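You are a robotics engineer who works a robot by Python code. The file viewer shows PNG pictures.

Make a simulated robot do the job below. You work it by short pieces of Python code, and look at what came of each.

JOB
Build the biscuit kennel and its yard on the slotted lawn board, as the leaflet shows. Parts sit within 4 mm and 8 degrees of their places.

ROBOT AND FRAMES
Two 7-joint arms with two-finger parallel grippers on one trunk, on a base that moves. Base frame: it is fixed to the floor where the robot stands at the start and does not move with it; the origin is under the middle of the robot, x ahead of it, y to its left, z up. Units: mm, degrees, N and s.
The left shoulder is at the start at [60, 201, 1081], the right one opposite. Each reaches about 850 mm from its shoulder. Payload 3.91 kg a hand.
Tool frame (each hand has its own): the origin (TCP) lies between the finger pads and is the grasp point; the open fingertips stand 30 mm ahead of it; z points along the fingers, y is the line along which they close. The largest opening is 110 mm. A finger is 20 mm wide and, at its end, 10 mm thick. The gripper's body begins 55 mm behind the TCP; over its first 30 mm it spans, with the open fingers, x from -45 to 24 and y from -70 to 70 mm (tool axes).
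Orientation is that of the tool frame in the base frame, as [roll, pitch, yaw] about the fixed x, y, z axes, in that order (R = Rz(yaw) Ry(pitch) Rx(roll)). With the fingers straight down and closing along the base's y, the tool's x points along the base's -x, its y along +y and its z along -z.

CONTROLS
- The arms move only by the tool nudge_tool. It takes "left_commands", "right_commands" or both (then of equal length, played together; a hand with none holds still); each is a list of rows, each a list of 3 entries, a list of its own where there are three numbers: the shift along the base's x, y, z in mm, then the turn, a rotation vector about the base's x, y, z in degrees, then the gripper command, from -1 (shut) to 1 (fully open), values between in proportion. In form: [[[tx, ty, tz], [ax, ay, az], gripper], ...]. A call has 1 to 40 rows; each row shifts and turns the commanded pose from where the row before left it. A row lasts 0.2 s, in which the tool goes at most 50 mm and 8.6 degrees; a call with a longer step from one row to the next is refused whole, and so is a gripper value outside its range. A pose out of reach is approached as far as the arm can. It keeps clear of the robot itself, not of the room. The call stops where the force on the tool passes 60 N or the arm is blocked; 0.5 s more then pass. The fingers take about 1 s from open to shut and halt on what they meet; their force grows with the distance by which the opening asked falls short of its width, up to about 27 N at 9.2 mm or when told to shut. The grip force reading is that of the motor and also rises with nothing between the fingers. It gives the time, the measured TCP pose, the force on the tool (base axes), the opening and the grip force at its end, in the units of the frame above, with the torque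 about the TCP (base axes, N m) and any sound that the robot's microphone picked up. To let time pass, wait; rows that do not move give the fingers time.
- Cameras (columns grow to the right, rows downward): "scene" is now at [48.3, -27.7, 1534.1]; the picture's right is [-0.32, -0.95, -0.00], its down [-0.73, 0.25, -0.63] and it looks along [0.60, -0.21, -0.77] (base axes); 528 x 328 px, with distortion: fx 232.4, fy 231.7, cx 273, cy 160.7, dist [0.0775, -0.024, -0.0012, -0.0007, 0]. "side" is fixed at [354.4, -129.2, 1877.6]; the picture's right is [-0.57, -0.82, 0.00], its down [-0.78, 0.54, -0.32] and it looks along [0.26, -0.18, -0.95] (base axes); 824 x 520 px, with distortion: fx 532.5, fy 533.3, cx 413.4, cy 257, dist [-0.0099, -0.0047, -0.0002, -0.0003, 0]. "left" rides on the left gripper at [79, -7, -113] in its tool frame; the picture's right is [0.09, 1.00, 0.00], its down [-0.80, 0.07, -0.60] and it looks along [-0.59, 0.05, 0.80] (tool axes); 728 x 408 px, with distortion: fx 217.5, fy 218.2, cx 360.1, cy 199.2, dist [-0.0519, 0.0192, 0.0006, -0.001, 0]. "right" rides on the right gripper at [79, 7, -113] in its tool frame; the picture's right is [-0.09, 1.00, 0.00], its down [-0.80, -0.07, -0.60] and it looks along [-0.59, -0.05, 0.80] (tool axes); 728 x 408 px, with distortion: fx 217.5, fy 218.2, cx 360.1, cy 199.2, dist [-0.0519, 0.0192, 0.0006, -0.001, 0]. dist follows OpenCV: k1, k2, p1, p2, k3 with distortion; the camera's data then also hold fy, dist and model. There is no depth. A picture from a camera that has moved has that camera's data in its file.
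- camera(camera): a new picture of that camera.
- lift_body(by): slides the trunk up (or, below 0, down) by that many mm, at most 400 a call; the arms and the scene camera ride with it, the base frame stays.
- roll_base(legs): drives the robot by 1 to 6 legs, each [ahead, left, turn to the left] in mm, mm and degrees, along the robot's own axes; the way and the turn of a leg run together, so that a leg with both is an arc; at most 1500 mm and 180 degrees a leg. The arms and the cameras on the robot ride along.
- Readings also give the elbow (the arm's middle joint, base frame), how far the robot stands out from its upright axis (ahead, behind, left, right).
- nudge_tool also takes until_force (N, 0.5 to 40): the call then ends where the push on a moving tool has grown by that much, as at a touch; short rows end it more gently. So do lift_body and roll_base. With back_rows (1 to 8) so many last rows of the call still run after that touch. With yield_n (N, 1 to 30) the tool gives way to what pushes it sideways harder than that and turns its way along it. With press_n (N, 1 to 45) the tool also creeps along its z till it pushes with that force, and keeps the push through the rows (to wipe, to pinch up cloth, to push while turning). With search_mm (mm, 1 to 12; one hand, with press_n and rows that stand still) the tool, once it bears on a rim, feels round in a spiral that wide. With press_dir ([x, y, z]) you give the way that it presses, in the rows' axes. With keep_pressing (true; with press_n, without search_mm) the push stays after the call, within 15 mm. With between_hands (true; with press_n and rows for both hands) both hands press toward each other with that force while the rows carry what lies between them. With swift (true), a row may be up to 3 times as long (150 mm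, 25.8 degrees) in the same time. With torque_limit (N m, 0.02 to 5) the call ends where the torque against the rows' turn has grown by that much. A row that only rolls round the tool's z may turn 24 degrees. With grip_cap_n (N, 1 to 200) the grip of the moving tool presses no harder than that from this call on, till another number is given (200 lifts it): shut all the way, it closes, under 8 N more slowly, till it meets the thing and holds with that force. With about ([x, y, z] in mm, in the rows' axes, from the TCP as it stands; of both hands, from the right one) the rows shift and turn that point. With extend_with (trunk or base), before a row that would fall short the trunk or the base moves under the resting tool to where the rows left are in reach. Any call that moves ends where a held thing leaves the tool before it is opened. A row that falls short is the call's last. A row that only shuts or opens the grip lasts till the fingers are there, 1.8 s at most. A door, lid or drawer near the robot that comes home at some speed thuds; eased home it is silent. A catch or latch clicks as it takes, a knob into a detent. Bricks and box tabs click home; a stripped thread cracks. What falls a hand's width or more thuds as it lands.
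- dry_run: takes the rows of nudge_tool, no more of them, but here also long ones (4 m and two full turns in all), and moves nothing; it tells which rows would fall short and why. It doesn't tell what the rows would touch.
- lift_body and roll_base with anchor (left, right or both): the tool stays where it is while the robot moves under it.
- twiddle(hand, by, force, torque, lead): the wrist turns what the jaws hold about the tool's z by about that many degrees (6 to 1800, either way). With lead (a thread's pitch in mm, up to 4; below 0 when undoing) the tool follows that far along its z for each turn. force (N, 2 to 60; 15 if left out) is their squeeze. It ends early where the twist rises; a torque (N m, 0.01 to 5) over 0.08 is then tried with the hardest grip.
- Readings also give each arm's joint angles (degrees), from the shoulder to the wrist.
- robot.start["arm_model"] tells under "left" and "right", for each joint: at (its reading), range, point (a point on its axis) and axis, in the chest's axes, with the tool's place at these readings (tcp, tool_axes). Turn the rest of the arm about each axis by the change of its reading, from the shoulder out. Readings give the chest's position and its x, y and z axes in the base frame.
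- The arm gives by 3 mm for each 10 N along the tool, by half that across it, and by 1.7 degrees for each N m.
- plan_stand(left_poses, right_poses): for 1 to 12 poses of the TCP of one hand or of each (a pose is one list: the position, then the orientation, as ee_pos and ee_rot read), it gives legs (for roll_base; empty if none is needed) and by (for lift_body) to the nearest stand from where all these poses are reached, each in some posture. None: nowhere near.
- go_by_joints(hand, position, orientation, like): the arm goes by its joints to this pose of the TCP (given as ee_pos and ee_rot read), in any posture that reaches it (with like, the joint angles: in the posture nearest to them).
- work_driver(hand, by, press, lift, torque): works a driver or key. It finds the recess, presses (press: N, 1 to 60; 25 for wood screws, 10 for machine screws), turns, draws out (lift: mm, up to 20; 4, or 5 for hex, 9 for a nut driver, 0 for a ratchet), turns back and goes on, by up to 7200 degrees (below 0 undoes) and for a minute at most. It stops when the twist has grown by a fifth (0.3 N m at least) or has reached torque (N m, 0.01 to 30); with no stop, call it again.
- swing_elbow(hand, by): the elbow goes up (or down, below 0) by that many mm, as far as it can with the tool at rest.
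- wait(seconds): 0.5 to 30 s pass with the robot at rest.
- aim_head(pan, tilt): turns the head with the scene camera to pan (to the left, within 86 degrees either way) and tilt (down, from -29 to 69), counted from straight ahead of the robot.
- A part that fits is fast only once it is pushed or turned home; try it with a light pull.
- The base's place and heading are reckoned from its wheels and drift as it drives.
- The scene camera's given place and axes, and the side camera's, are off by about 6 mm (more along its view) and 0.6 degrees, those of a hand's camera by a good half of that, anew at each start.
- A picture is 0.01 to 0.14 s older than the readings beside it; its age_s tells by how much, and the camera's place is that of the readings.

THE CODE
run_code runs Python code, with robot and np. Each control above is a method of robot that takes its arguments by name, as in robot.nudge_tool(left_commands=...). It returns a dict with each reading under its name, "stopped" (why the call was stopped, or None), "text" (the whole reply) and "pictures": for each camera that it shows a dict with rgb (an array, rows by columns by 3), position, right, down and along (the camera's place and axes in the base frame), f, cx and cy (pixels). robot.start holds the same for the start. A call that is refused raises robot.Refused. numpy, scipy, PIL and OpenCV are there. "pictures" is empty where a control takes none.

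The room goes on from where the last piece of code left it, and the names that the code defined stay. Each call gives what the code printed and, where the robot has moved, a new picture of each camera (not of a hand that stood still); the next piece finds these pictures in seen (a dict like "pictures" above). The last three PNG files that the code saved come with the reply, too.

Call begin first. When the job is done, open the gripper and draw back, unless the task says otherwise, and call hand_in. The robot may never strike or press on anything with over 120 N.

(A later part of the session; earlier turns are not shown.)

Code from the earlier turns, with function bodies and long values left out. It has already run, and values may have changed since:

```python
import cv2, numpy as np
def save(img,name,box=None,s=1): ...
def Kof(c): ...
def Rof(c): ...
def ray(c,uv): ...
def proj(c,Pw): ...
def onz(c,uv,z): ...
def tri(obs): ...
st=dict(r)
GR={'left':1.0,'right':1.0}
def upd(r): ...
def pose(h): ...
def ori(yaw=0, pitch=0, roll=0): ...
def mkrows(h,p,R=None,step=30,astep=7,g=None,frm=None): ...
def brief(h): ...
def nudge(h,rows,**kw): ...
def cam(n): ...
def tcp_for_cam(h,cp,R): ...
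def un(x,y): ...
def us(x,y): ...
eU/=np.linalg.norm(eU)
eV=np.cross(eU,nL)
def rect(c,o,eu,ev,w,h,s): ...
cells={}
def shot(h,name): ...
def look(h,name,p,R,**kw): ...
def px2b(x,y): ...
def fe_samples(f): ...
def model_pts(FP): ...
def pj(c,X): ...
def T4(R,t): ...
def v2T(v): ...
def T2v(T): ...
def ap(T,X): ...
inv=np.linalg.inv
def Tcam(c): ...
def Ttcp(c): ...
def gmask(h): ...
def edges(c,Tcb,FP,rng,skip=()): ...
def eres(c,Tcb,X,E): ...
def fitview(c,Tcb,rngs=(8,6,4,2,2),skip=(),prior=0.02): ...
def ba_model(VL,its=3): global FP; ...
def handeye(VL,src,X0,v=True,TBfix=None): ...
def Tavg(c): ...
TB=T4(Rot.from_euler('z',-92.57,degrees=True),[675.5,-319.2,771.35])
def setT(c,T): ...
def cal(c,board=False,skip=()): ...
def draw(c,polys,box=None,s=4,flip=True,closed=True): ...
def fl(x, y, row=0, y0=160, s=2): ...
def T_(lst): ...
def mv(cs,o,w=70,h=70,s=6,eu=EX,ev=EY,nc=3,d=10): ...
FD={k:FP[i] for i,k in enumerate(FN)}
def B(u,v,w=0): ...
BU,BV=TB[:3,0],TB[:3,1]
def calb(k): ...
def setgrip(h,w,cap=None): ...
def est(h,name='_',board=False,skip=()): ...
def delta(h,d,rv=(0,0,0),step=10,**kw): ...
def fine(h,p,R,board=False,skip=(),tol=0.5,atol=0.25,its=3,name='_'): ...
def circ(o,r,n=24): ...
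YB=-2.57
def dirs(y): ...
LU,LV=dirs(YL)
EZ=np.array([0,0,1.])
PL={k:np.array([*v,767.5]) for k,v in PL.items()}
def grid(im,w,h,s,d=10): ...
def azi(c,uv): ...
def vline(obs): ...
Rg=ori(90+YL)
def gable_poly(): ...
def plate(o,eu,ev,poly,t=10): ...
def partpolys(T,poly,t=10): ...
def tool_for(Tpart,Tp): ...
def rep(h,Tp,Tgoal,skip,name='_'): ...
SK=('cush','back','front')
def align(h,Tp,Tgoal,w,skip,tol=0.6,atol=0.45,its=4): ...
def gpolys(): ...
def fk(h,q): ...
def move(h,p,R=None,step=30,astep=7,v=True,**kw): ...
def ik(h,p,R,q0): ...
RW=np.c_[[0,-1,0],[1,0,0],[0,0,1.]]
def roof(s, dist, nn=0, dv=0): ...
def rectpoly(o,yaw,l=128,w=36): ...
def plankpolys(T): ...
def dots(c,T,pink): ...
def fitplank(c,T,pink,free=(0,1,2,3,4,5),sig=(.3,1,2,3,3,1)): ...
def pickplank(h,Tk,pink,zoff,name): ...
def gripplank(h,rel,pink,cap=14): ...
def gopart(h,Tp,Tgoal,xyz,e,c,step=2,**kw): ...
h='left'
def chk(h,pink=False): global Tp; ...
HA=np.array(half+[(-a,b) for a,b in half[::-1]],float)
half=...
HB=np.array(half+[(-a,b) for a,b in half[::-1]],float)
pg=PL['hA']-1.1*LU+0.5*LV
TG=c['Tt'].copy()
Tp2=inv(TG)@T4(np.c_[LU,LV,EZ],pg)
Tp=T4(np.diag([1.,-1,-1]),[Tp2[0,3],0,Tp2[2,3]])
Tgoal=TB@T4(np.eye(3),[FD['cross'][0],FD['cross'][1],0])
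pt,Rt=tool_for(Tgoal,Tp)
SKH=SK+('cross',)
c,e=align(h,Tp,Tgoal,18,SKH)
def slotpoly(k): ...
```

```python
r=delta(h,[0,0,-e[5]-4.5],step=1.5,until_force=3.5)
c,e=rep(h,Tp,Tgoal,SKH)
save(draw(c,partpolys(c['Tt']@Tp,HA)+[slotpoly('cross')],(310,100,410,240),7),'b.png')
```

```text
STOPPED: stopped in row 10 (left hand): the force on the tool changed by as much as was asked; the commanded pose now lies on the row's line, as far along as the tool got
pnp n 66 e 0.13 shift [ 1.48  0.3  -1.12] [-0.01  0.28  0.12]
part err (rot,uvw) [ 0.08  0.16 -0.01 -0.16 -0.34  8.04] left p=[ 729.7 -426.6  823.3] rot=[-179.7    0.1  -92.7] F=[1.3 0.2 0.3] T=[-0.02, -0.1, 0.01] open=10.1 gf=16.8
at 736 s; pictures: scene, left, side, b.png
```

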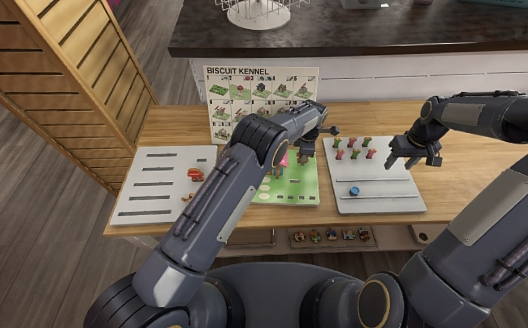

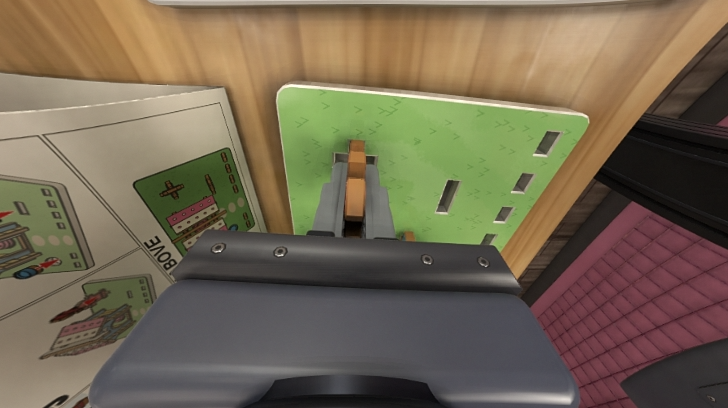

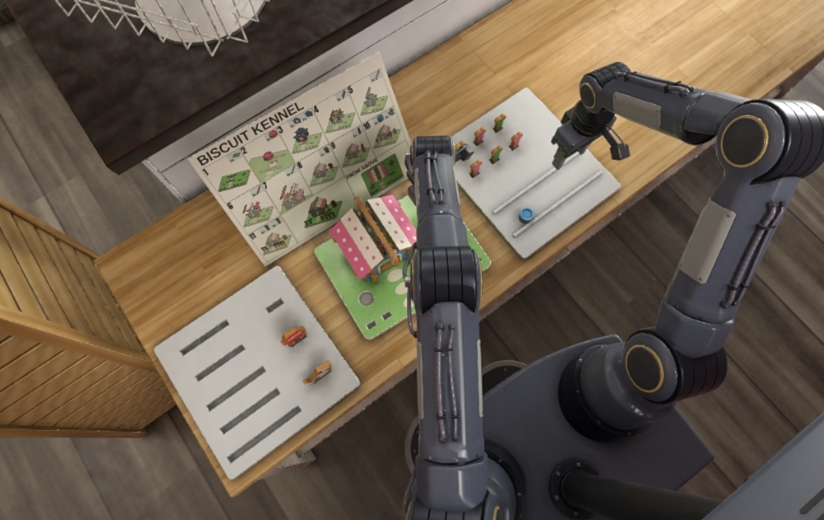

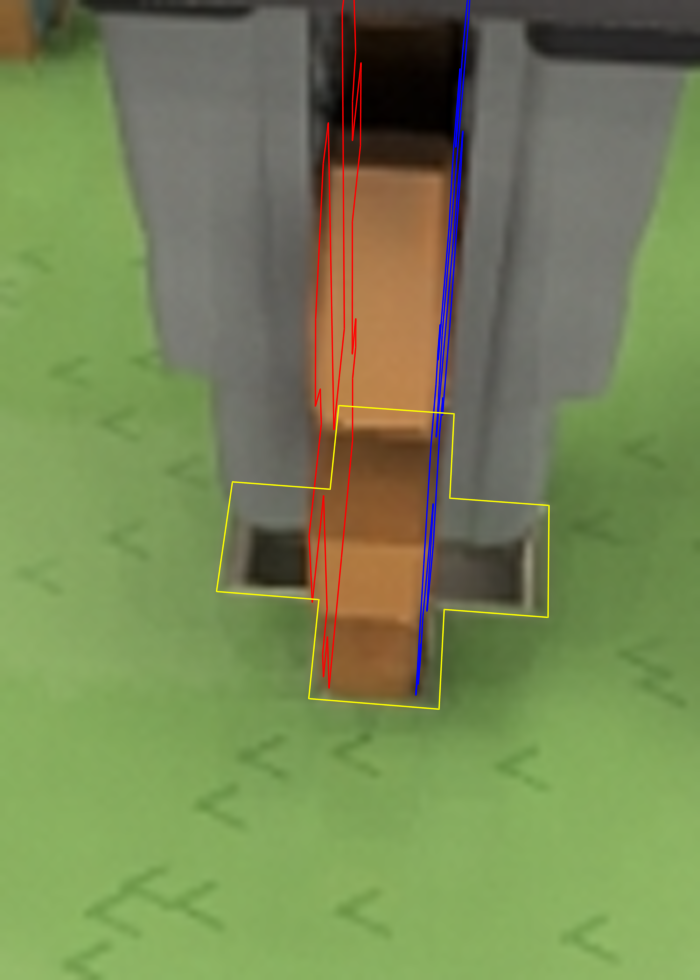

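```python
r=delta(h,BV*0.8)
r=delta(h,BV*0.3+[0,0,-e[5]-4.5],step=1.5,until_force=4.5)
c,e=rep(h,Tp,Tgoal,SKH)
save(draw(c,partpolys(c['Tt']@Tp,HA)+[slotpoly('cross')],(310,100,410,240),7),'b.png')
```

```text
STOPPED: stopped in row 8 (left hand): the force on the tool changed by as much as was asked; the commanded pose now lies on the row's line, as far along as the tool got
pnp n 68 e 0.11 shift [ 1.09  1.32 -2.11] [-0.13  0.63  0.23]
part err (rot,uvw) [-0.31  0.27  0.1  -0.49  0.33 -1.47] left p=[ 730.9 -427.4  816. ] rot=[-179.7    0.4  -92.7] F=[0.7 0.6 0.1] T=[0.12, -0.05, 0.01] open=10.1 gf=16.3
at 739 s; pictures: scene, left, side, b.png
```

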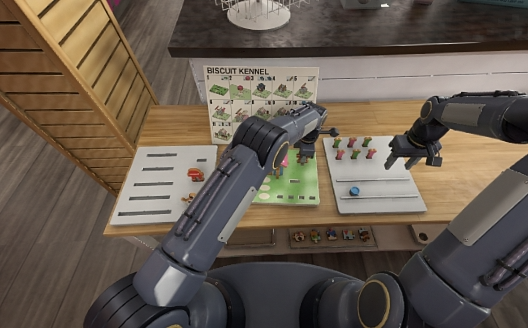

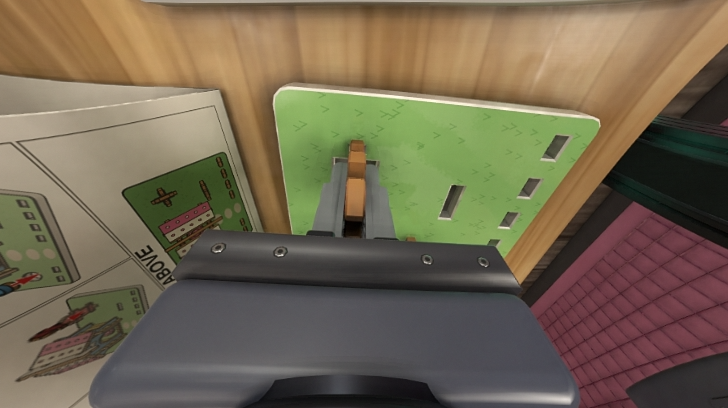

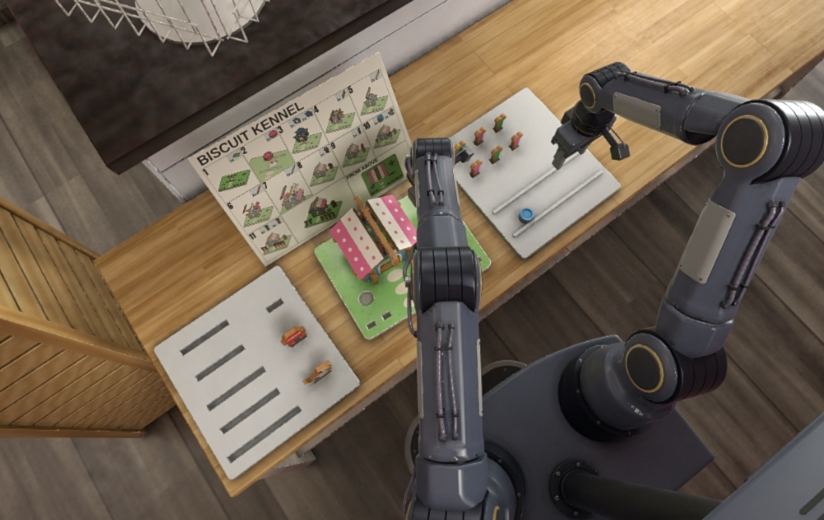

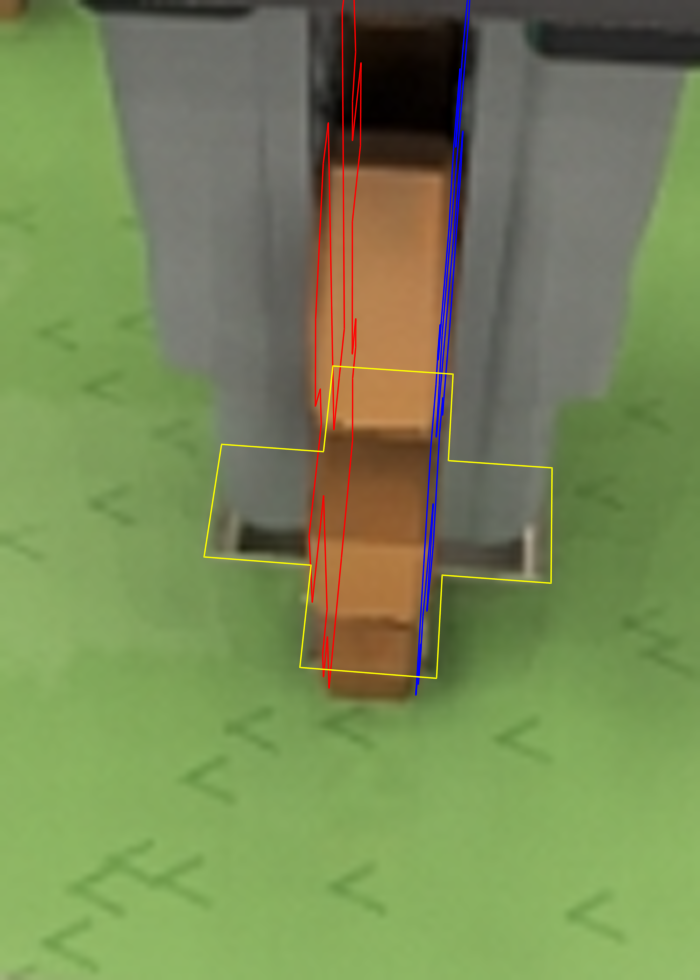

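```python
setgrip(h,32);delta(h,[0,0,85],step=8);delta(h,[-20,0,65],step=15)
setgrip(h,110)
move(h,[660,-426,965],ori(YB))
look(h,'HA1',(665,-426,875),ori(YB,12));print(st['left_joint angles'])
c=cal('HA1',True,SKH)
save(mv([c],ap(Tgoal,[0,-5,36]),70,90,9,BU,EZ,nc=1),'a.png')
save(draw(c,partpolys(Tgoal,HA[HA[:,1]>0])+[slotpoly('cross')],s=9),'b.png')
```

```text
left p=[ 658.7 -425.5  964.3] rot=[-180.    -0.2  177.3] F=[-0.2  0.1 -0.9] T=[0.01, 0.0, 0.0] open=109.9 gf=0.1 err [-1.3  0.5 -0.7]
[-41.7, 67.1, -7.9, 74.3, -23.5, 43.9, 51.5]
pnp n 215 e 0.11 shift [-0.75 -0.45  0.33] [-0.09 -0.2  -0.01]
at 749 s; pictures: scene, left, side, a.png, b.png
```

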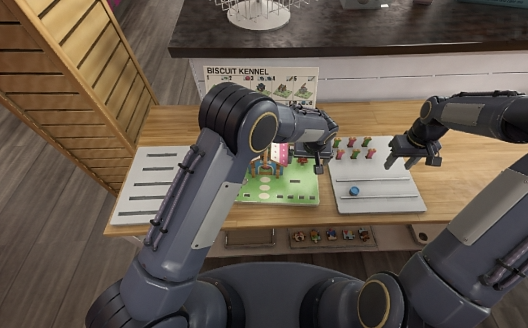

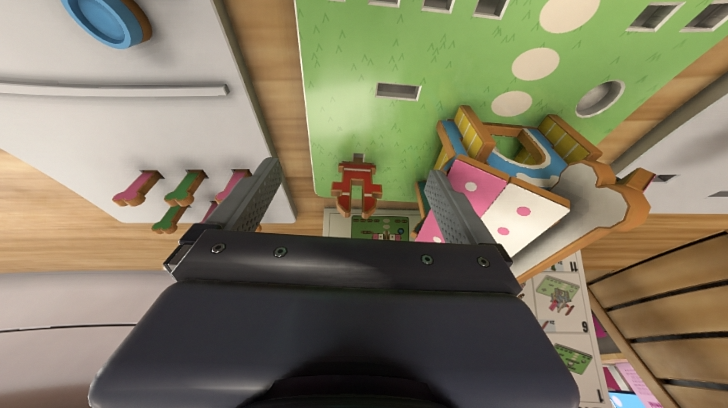

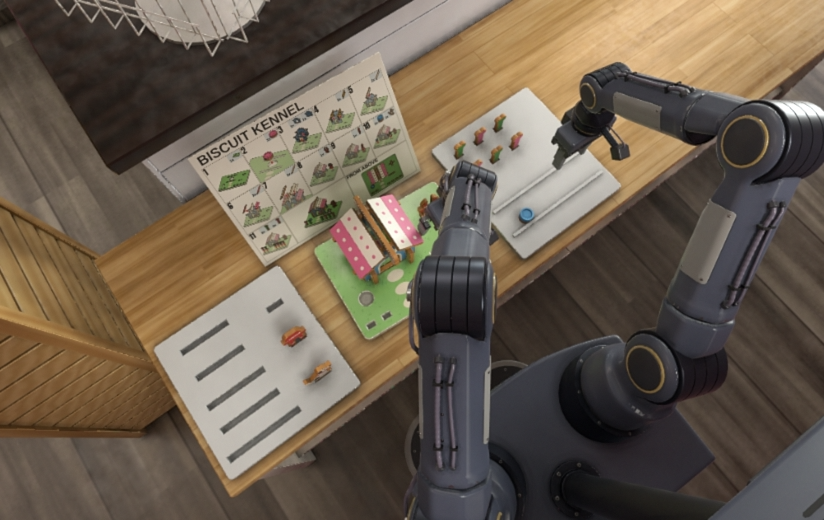

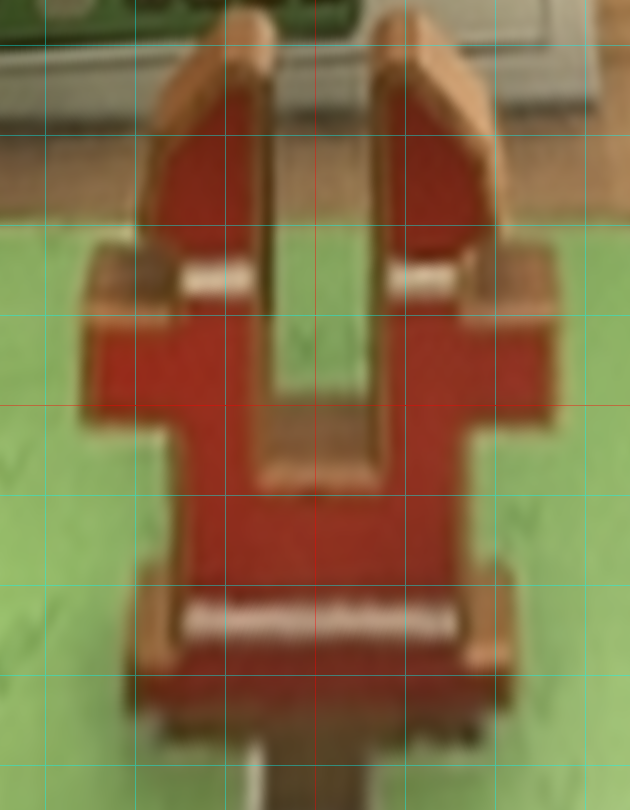

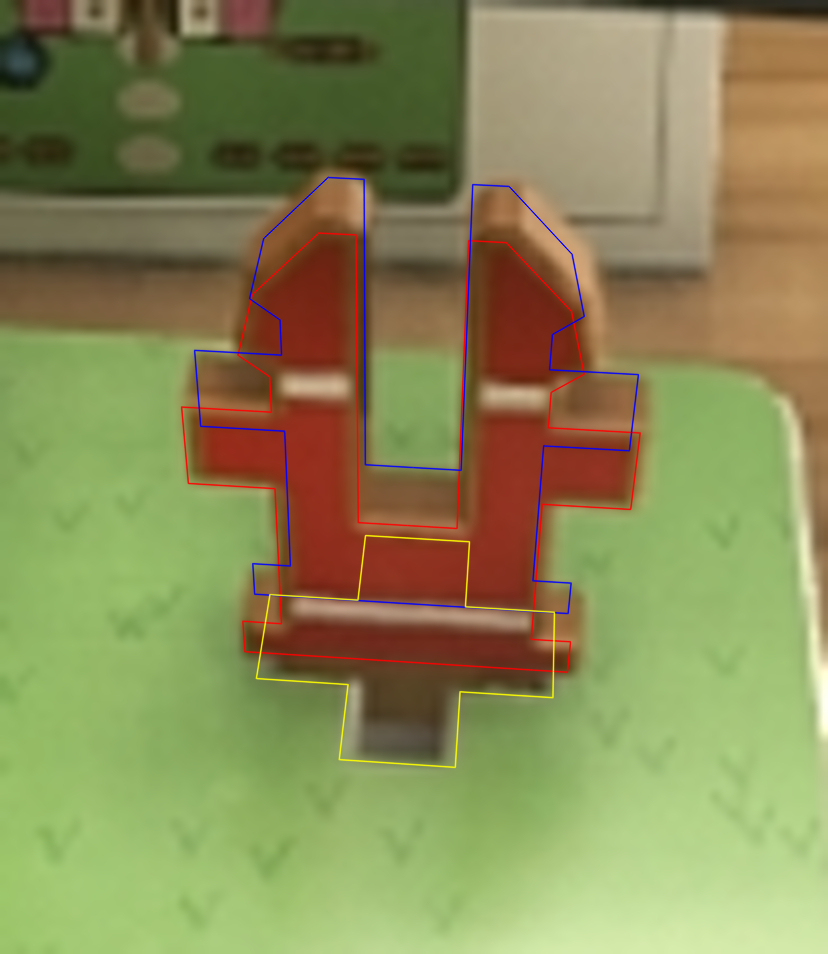

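```python
THA=Tgoal.copy()
move(h,[620,-426,975],ori(YB),step=15);setgrip(h,34)
move(h,[640,-60,975],ori(40))
pg=PL['hB']-0.8*LU+0.5*LV
move(h,pg-19*LU+[0,0,150],Rg)
move(h,pg-19*LU+[0,0,112],Rg,step=10)
c=fine(h,pg-19*LU+[0,0,112],Rg,tol=.7,atol=.5,its=1,name='hb0')
print(brief(h),st['left_joint angles'])
save(draw(c,plate(pg,LU,LV,HB),(310,60,410,200),8),'a.png')
```

```text
left p=[ 619.6 -423.5  971.1] rot=[-179.1   -0.1  177.7] F=[ 0.  -0.3  0.1] T=[0.03, 0.01, 0.04] open=109.7 gf=0.0 err [-0.4  2.5 -3.9]
left p=[637.7 -60.4 975.7] rot=[-179.9   -0.1 -139.7] F=[ 0.  -0.3  1. ] T=[-0.01, 0.0, 0.03] open=33.9 gf=0.1 err [-2.3 -0.4  0.7]
left p=[649.8 -15.1 916.2] rot=[180.    0.2 -87.9] F=[-0.8 -0.3  0.7] T=[0.0, -0.02, 0.02] open=33.9 gf=0.1 err [ 0.66  1.4  -1.3 ]
left p=[649.  -17.8 880.4] rot=[180.    0.3 -88. ] F=[-0.6  0.  -1.3] T=[0.01, -0.01, 0.0] open=33.9 gf=0.0 err [-0.14 -1.3   0.9 ]
  fine err [-0.38 -0.02  0.25] [ 0.28  0.09 -0.1 ]
left p=[649.3 -17.4 880.5] rot=[179.9   0.3 -87.9] F=[-0.2 -0.8 -1. ] T=[-0.01, 0.03, 0.0] open=33.9 gf=0.1 [-9.2, 43.4, -28.5, 95.8, -1.1, 40.3, 81.7]
at 761 s; pictures: scene, left, side, a.png
```

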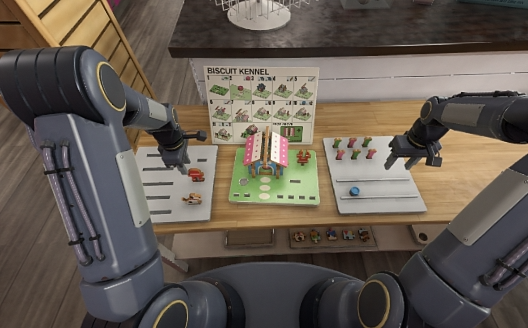

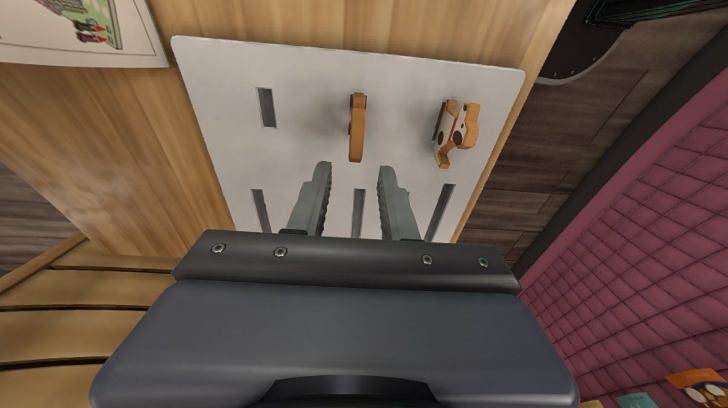

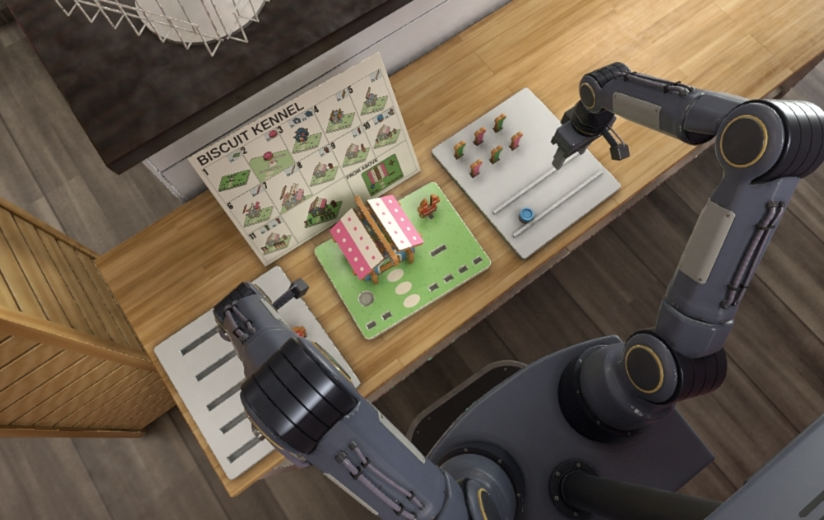

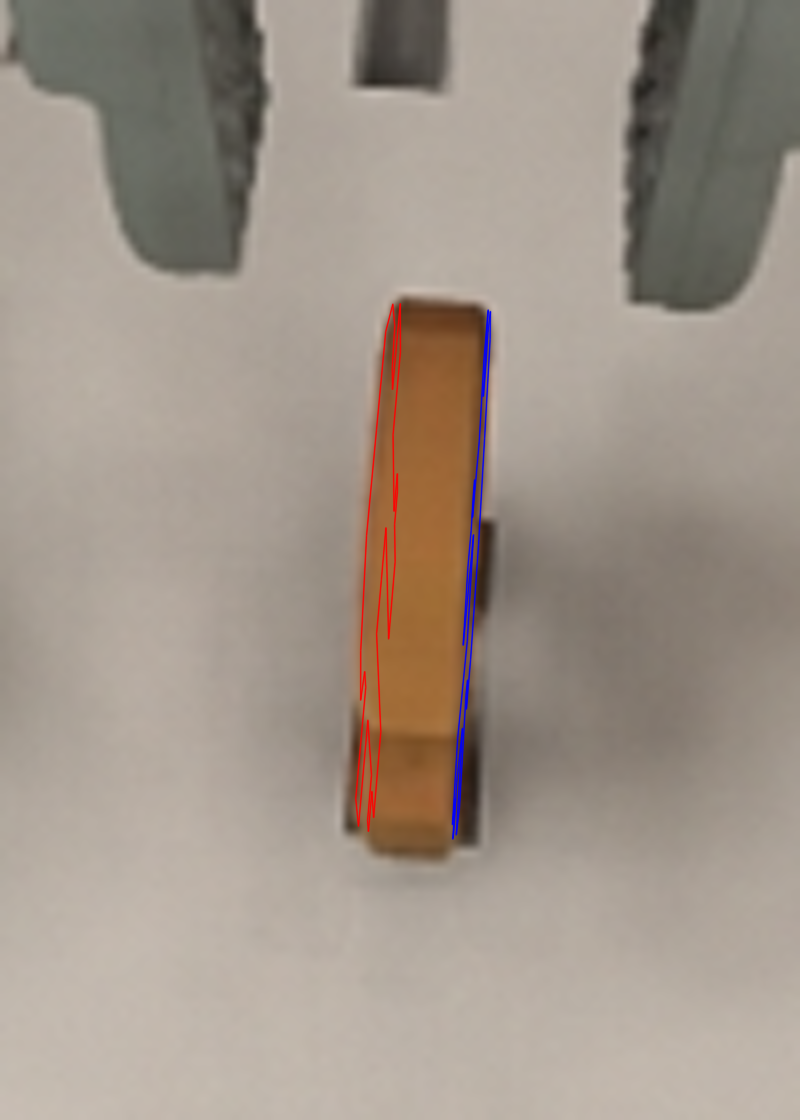

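```python
import inspect
print(pg, PL['hB'], HB)
c=est('left','hb0',board=False)
print(c['Tt'])
```

```text
[649.87 -35.48 767.5 ] [649.4 -36.3 767.5] [[  0.   30. ]
 [  6.   30. ]
 [  6.  -12. ]
 [ 16.5 -12. ]
 [ 16.5   2.5]
 [ 21.    2.5]
 [ 21.    8.5]
 [ 16.    8.5]
 [ 16.   33. ]
 [ 26.5  33. ]
 [ 26.5  45.5]
 [ 16.   45.5]
 [ 16.   51. ]
 [ 19.5  54. ]
 [ 17.5  63. ]
 [ 10.   72. ]
 [  0.   72. ]
 [  0.   72. ]
 [-10.   72. ]
 [-17.5  63. ]
 [-19.5  54. ]
 [-16.   51. ]
 [-16.   45.5]
 [-26.5  45.5]
 [-26.5  33. ]
 [-16.   33. ]
 [-16.    8.5]
 [-21.    8.5]
 [-21.    2.5]
 [-16.5   2.5]
 [-16.5 -12. ]
 [ -6.  -12. ]
 [ -6.   30. ]
 [  0.   30. ]]
[[  0.04  -1.    -0.   648.77]
 [ -1.    -0.04   0.   -16.52]
 [ -0.     0.    -1.   879.89]
 [  0.     0.     0.     1.  ]]
at 762 s; pictures: scene, side
```

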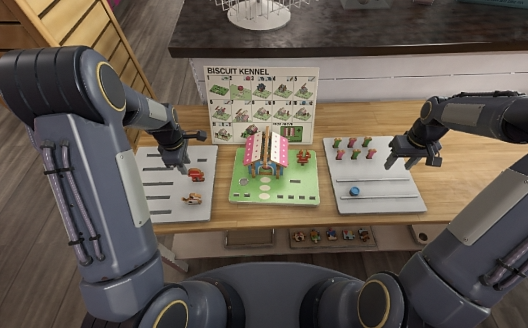

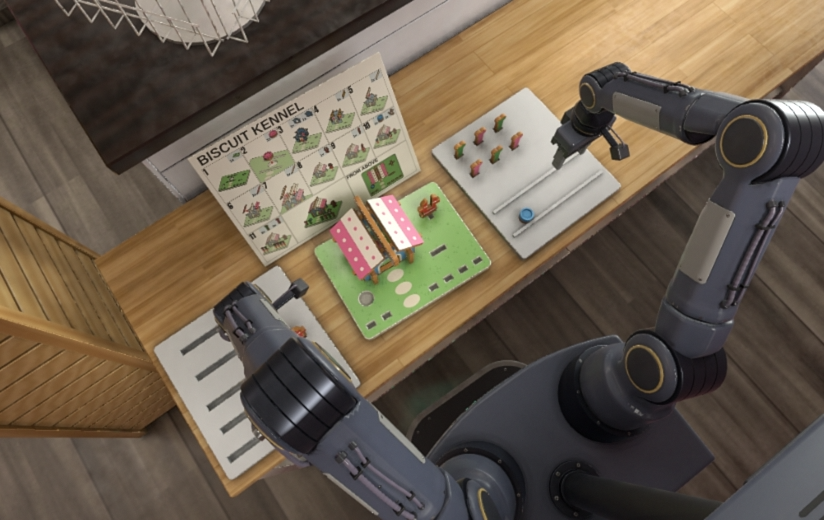

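```python
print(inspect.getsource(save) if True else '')
Tb=T4(np.c_[LU,LV,EZ],pg)
o=draw(c,partpolys(Tb,HB),s=5)
save(o,'o1'); save(c['rgb'],'o2')
print(LU,LV,BU,BV,RW, GR)
```

```text
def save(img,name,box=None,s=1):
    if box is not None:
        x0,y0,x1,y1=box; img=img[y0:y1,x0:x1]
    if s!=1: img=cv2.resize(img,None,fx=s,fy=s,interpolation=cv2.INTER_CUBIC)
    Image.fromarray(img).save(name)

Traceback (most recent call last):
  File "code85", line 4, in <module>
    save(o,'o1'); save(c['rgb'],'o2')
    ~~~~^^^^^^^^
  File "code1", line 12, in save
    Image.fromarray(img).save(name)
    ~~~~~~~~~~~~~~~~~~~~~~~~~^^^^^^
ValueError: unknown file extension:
at 762 s; pictures: none, as the robot has not moved
```

```python
save(o,'o1.png'); save(c['rgb'],'o2.png')
print(LU,LV,BU,BV,RW, GR)
```

```text
[ 0.04 -1.    0.  ] [1.   0.04 0.  ] [-0.04 -1.   -0.  ] [ 1.   -0.04  0.  ] [[ 0.  1.  0.]
 [-1.  0.  0.]
 [ 0.  0.  1.]] {'left': -0.38181818181818183, 'right': -0.054545454545454564}
at 762 s; pictures: o1.png, o2.png
```

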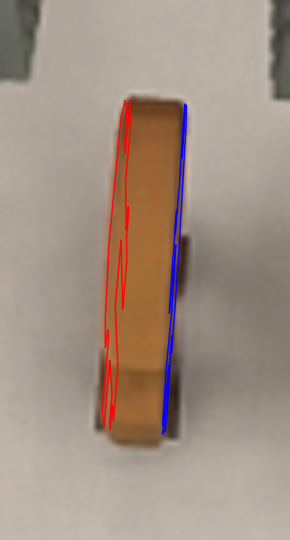

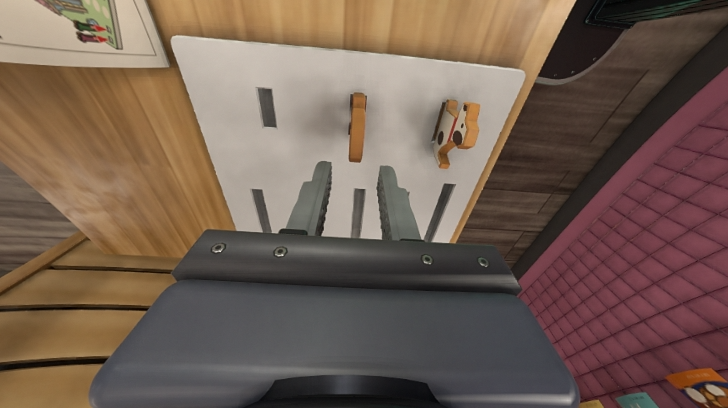

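```python
h='left'
tgt=pg-19*LU+[0,0,60]
T=c['Tt']
print(tgt, T[:3,3])
r=delta(h,tgt-T[:3,3],step=4,until_force=4); print(r['stopped'],brief(h))
c=est(h,'hb1');print(c['Tt'][:3,3]-tgt)
save(draw(c,partpolys(Tb,HB),box=(290,90,430,240),s=5),'o1.png')
```

```text
[649.14 -16.5  827.5 ] [648.77 -16.52 879.89]
None left p=[650.5 -15.8 828.8] rot=[179.9   0.3 -87.9] F=[ 0.5 -0.1  0.1] T=[-0.05, -0.02, 0.0] open=33.9 gf=0.1
[0.16 0.78 1.6 ]
at 765 s; pictures: scene, left, side, o1.png
```

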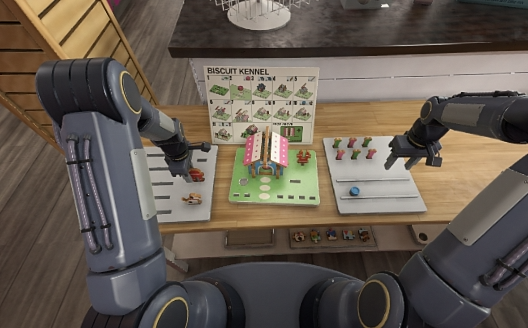

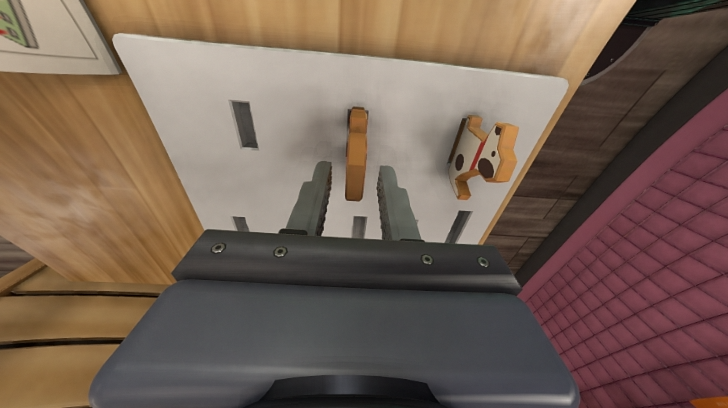

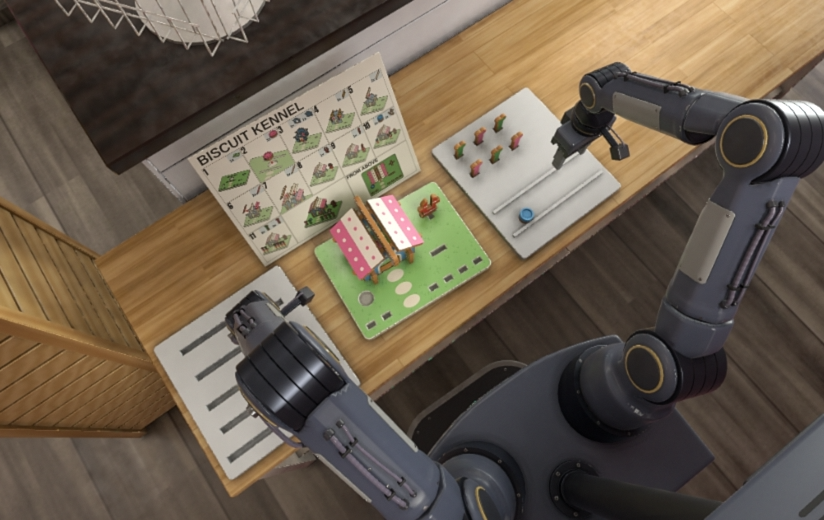

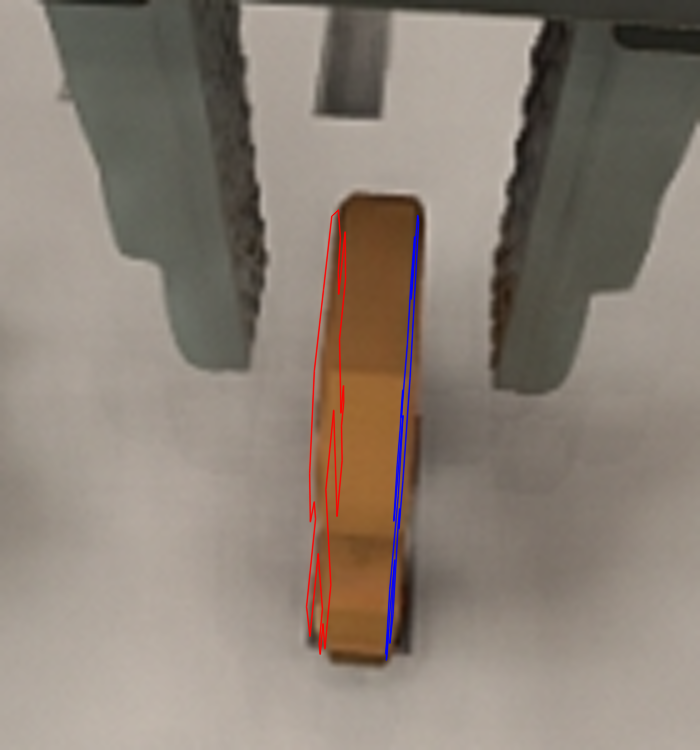

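```python
r=delta(h,[0.2,-1.0,-1.6],step=2)
c=est(h,'hb2');print(c['Tt'][:3,3]-tgt)
r=setgrip(h,0,cap=16);print(brief(h))
c=est(h,'hb3');TG=c['Tt'];print(TG[:3,3]-tgt,brief(h))
Tp2=inv(TG)@Tb;print(Tp2)
Tp=T4(np.diag([1.,-1,-1]),[Tp2[0,3],0,Tp2[2,3]])
save(draw(c,partpolys(TG@Tp,HB),box=(290,90,430,240),s=5),'o1.png')
```

```text
[-0.64 -0.31 -0.22]
left p=[649.1 -17.4 827.4] rot=[179.7   0.1 -87.9] F=[0.7 0.1 0.6] T=[-0.02, -0.02, -0.01] open=10.0 gf=15.9
[-0.68 -1.24 -0.85] left p=[648.9 -17.4 827.4] rot=[179.7   0.1 -87.9] F=[ 0.4 -0.1 -0.1] T=[0.02, -0.01, 0.02] open=10.0 gf=15.9
[[ 1.   -0.   -0.   17.89]
 [-0.   -1.    0.01 -1.07]
 [-0.   -0.01 -1.   59.11]
 [ 0.    0.    0.    1.  ]]
at 768 s; pictures: scene, left, side, o1.png
```

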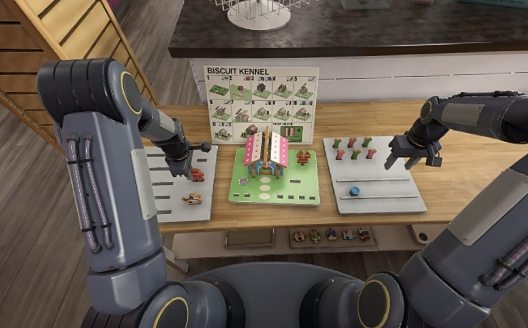

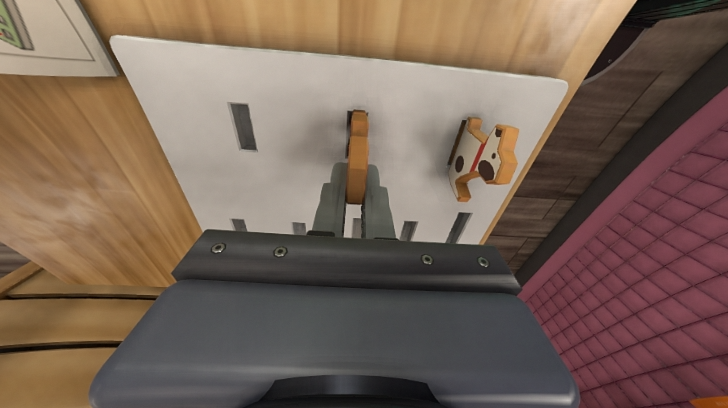

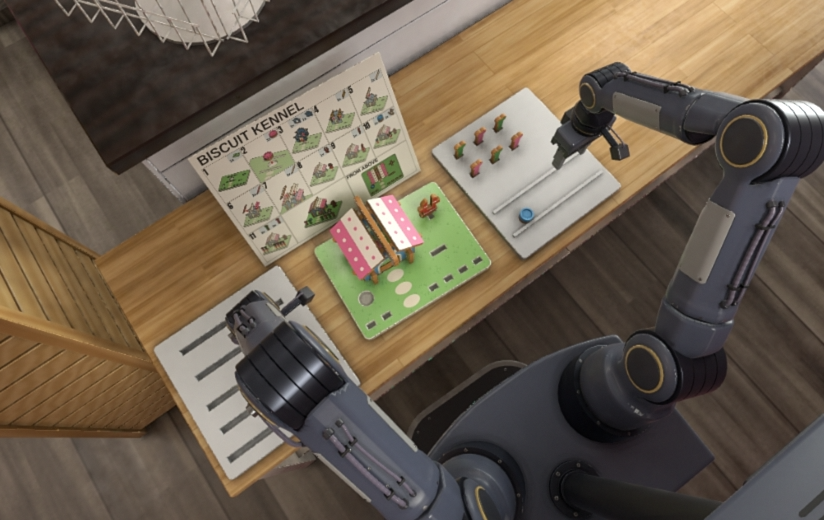

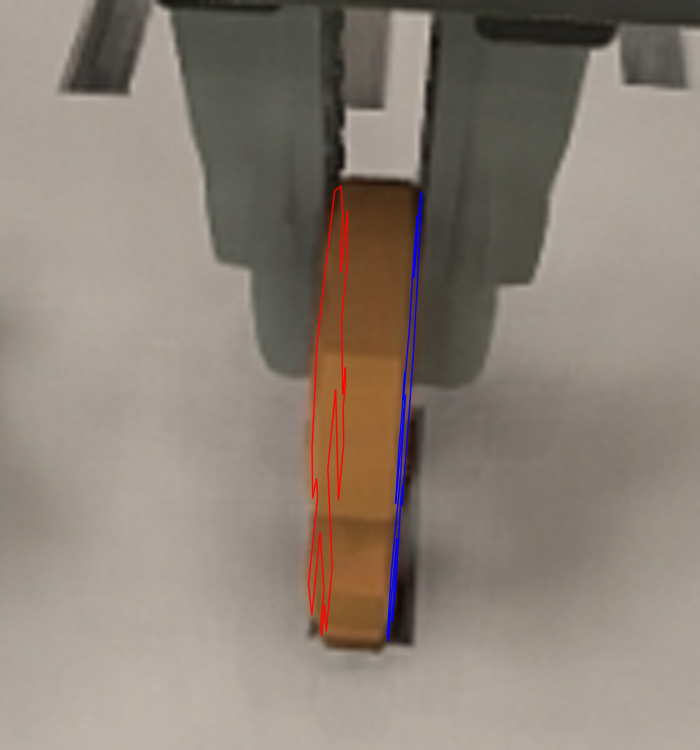

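```python
r=delta(h,[0,0,20],step=3,until_force=6);print(r['stopped'],brief(h))
r=delta(h,[0,0,165],step=20);print(r['stopped'],brief(h))
c=est(h,'hb4')
save(draw(c,partpolys(c['Tt']@Tp,HB),box=(290,90,430,240),s=5),'o1.png')
Tgoal=TB@T4(RW,[FD['cross'][0]+0.5,FD['cross'][1],0])
pt,Rt=tool_for(Tgoal,Tp);print(pt,Rt.as_euler('xyz',degrees=True))
```

```text
None left p=[648.3 -17.3 847.8] rot=[179.7   0.1 -87.9] F=[-0.6  0.5 -0.2] T=[0.01, 0.02, -0.02] open=10.0 gf=15.8
None left p=[ 647.9  -16.4 1011.7] rot=[179.7   0.1 -87.9] F=[-0.2  0.  -0.4] T=[0.0, -0.03, 0.01] open=10.0 gf=15.5
[ 748.98 -427.84  830.46] [180.     0.   177.43]
at 773 s; pictures: scene, left, side, o1.png
```

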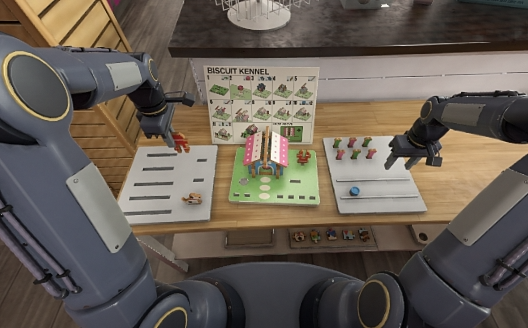

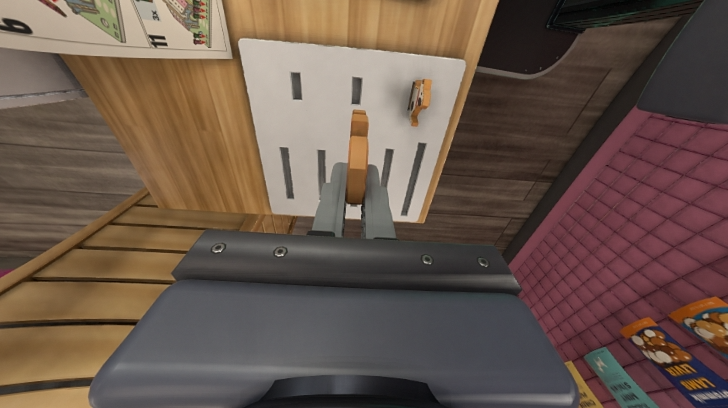

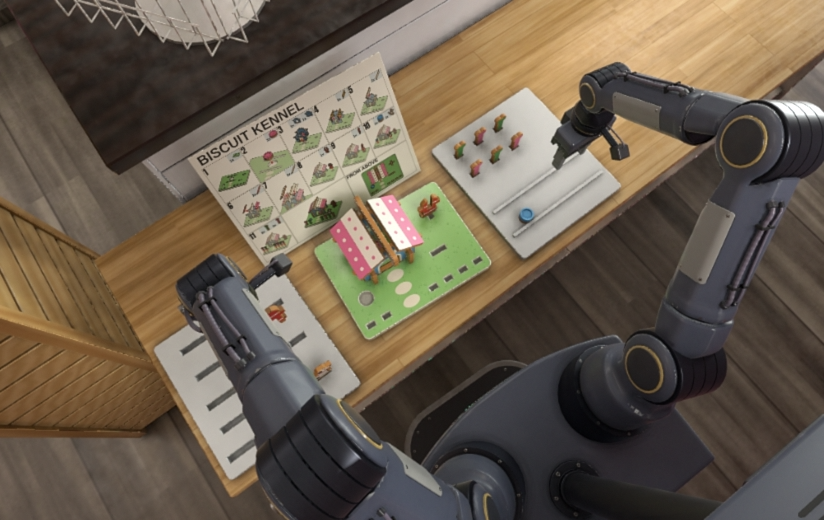

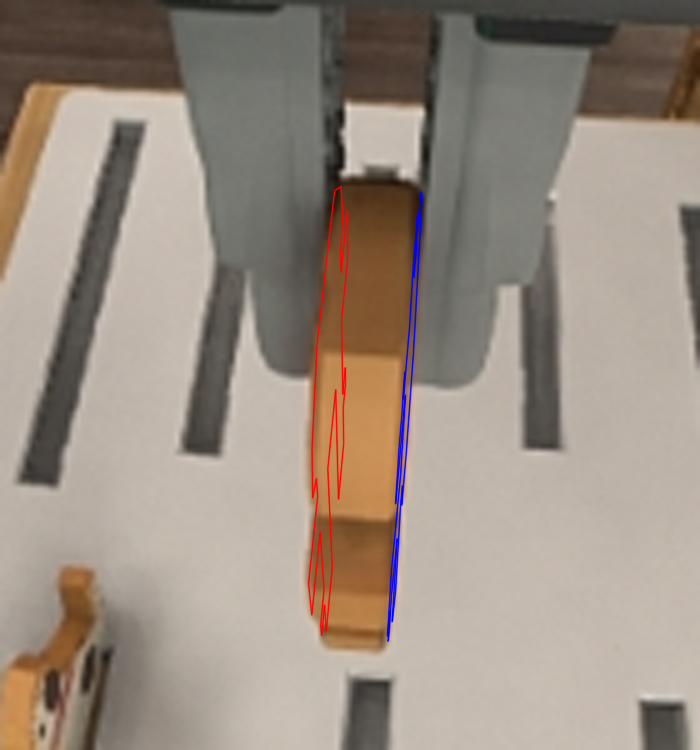

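```python
p1=np.array([660,-400,1012.])
rows=mkrows(h,p1,Rt,30,7)
print(robot.dry_run(left_commands=rows)['text'][:400])
move(h,p1,Rt,step=25,astep=6)
move(h,pt+[0,0,110],Rt,step=15)
c,e=rep(h,Tp,Tgoal,SKH,'hb5')
```

```text
every row is in reach
left p=[ 660.1 -398.7 1010.8] rot=[-179.6    0.2  177.2] F=[-0.1 -0.4 -0.7] T=[0.02, -0.02, 0.0] open=10.0 gf=16.0 err [ 0.1  1.3 -1.2]
left p=[ 748.9 -429.4  941.5] rot=[179.9  -0.4 177.6] F=[-0.4 -0.1 -1.4] T=[-0.04, -0.02, -0.03] open=10.0 gf=16.1 err [-0.08 -1.56  1.04]
pnp n 53 e 0.11 shift [-0.21 -1.24 -0.83] [ 0.11  0.06 -0.08]
part err (rot,uvw) [ -0.2   -0.4    0.08   0.74   2.5  109.99] left p=[ 749.  -429.7  941.6] rot=[179.9  -0.3 177.6] F=[-0.5  0.1 -1. ] T=[0.0, -0.02, -0.01] open=10.0 gf=15.6
at 779 s; pictures: scene, left, side
```

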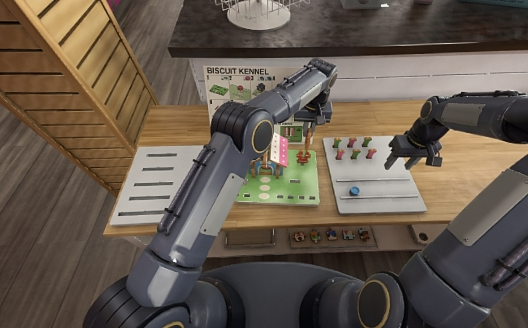

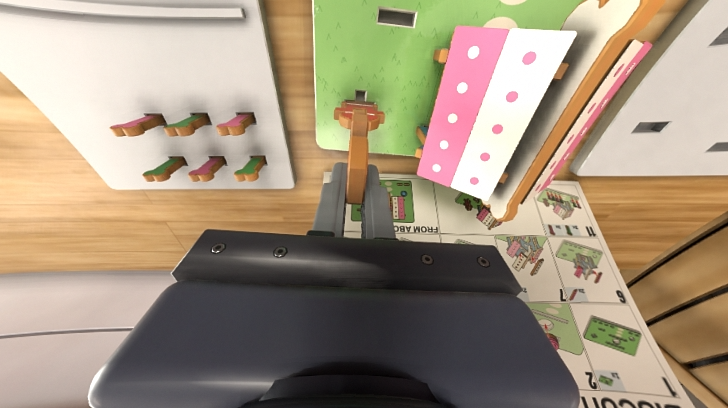

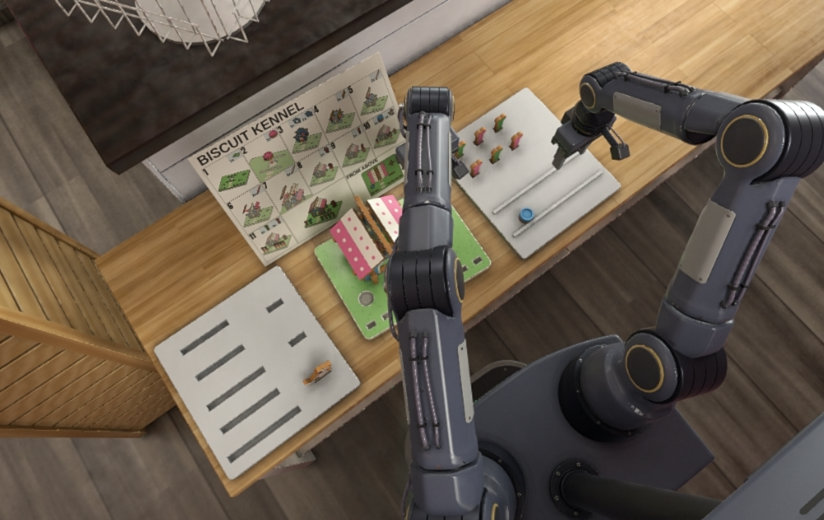

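```python
r=gopart(h,Tp,Tgoal,[0,0,90],e,c,step=4,until_force=4)
c,e=rep(h,Tp,Tgoal,SKH,'hb6')
c2=cal('hb6',False)
print(T2v(inv(Tgoal)@c2['Tt']@Tp))
print(HA if 'HA' in globals() else None)
save(np.hstack([draw(cc,partpolys(cc['Tt']@Tp,HB)+partpolys(THA,HA)+[slotpoly('cross')] if 'HA' in globals() else [],box=(315,75,405,215),s=6) for cc in (c,c2)]),'o1.png')
```

```text
pnp n 36 e 0.05 shift [-0.08 -0.64 -0.04] [0.09 0.02 0.01]
part err (rot,uvw) [-0.19  0.07  0.15 -1.02  0.17 91.46] left p=[ 750.2 -426.8  921.8] rot=[179.9   0.1 177.7] F=[-0.6  0.6 -0.5] T=[0.0, 0.02, 0.02] open=10.0 gf=15.8
[-0.1   0.1   0.14 -1.11 -0.38 91.49]
[[  0.  -12. ]
 [ 16.5 -12. ]
 [ 16.5   2.5]
 [ 21.    2.5]
 [ 21.    8.5]
 [ 16.    8.5]
 [ 16.   33. ]
 [ 26.5  33. ]
 [ 26.5  45.5]
 [ 16.   45.5]
 [ 16.   51. ]
 [ 19.5  54. ]
 [ 17.5  63. ]
 [ 10.   72. ]
 [  6.   72. ]
 [  6.   28. ]
 [  0.   28. ]
 [  0.   28. ]
 [ -6.   28. ]
 [ -6.   72. ]
 [-10.   72. ]
 [-17.5  63. ]
 [-19.5  54. ]
 [-16.   51. ]
 [-16.   45.5]
 [-26.5  45.5]
 [-26.5  33. ]
 [-16.   33. ]
 [-16.    8.5]
 [-21.    8.5]
 [-21.    2.5]
 [-16.5   2.5]
 [-16.5 -12. ]
 [  0.  -12. ]]
at 782 s; pictures: scene, left, side, o1.png
```

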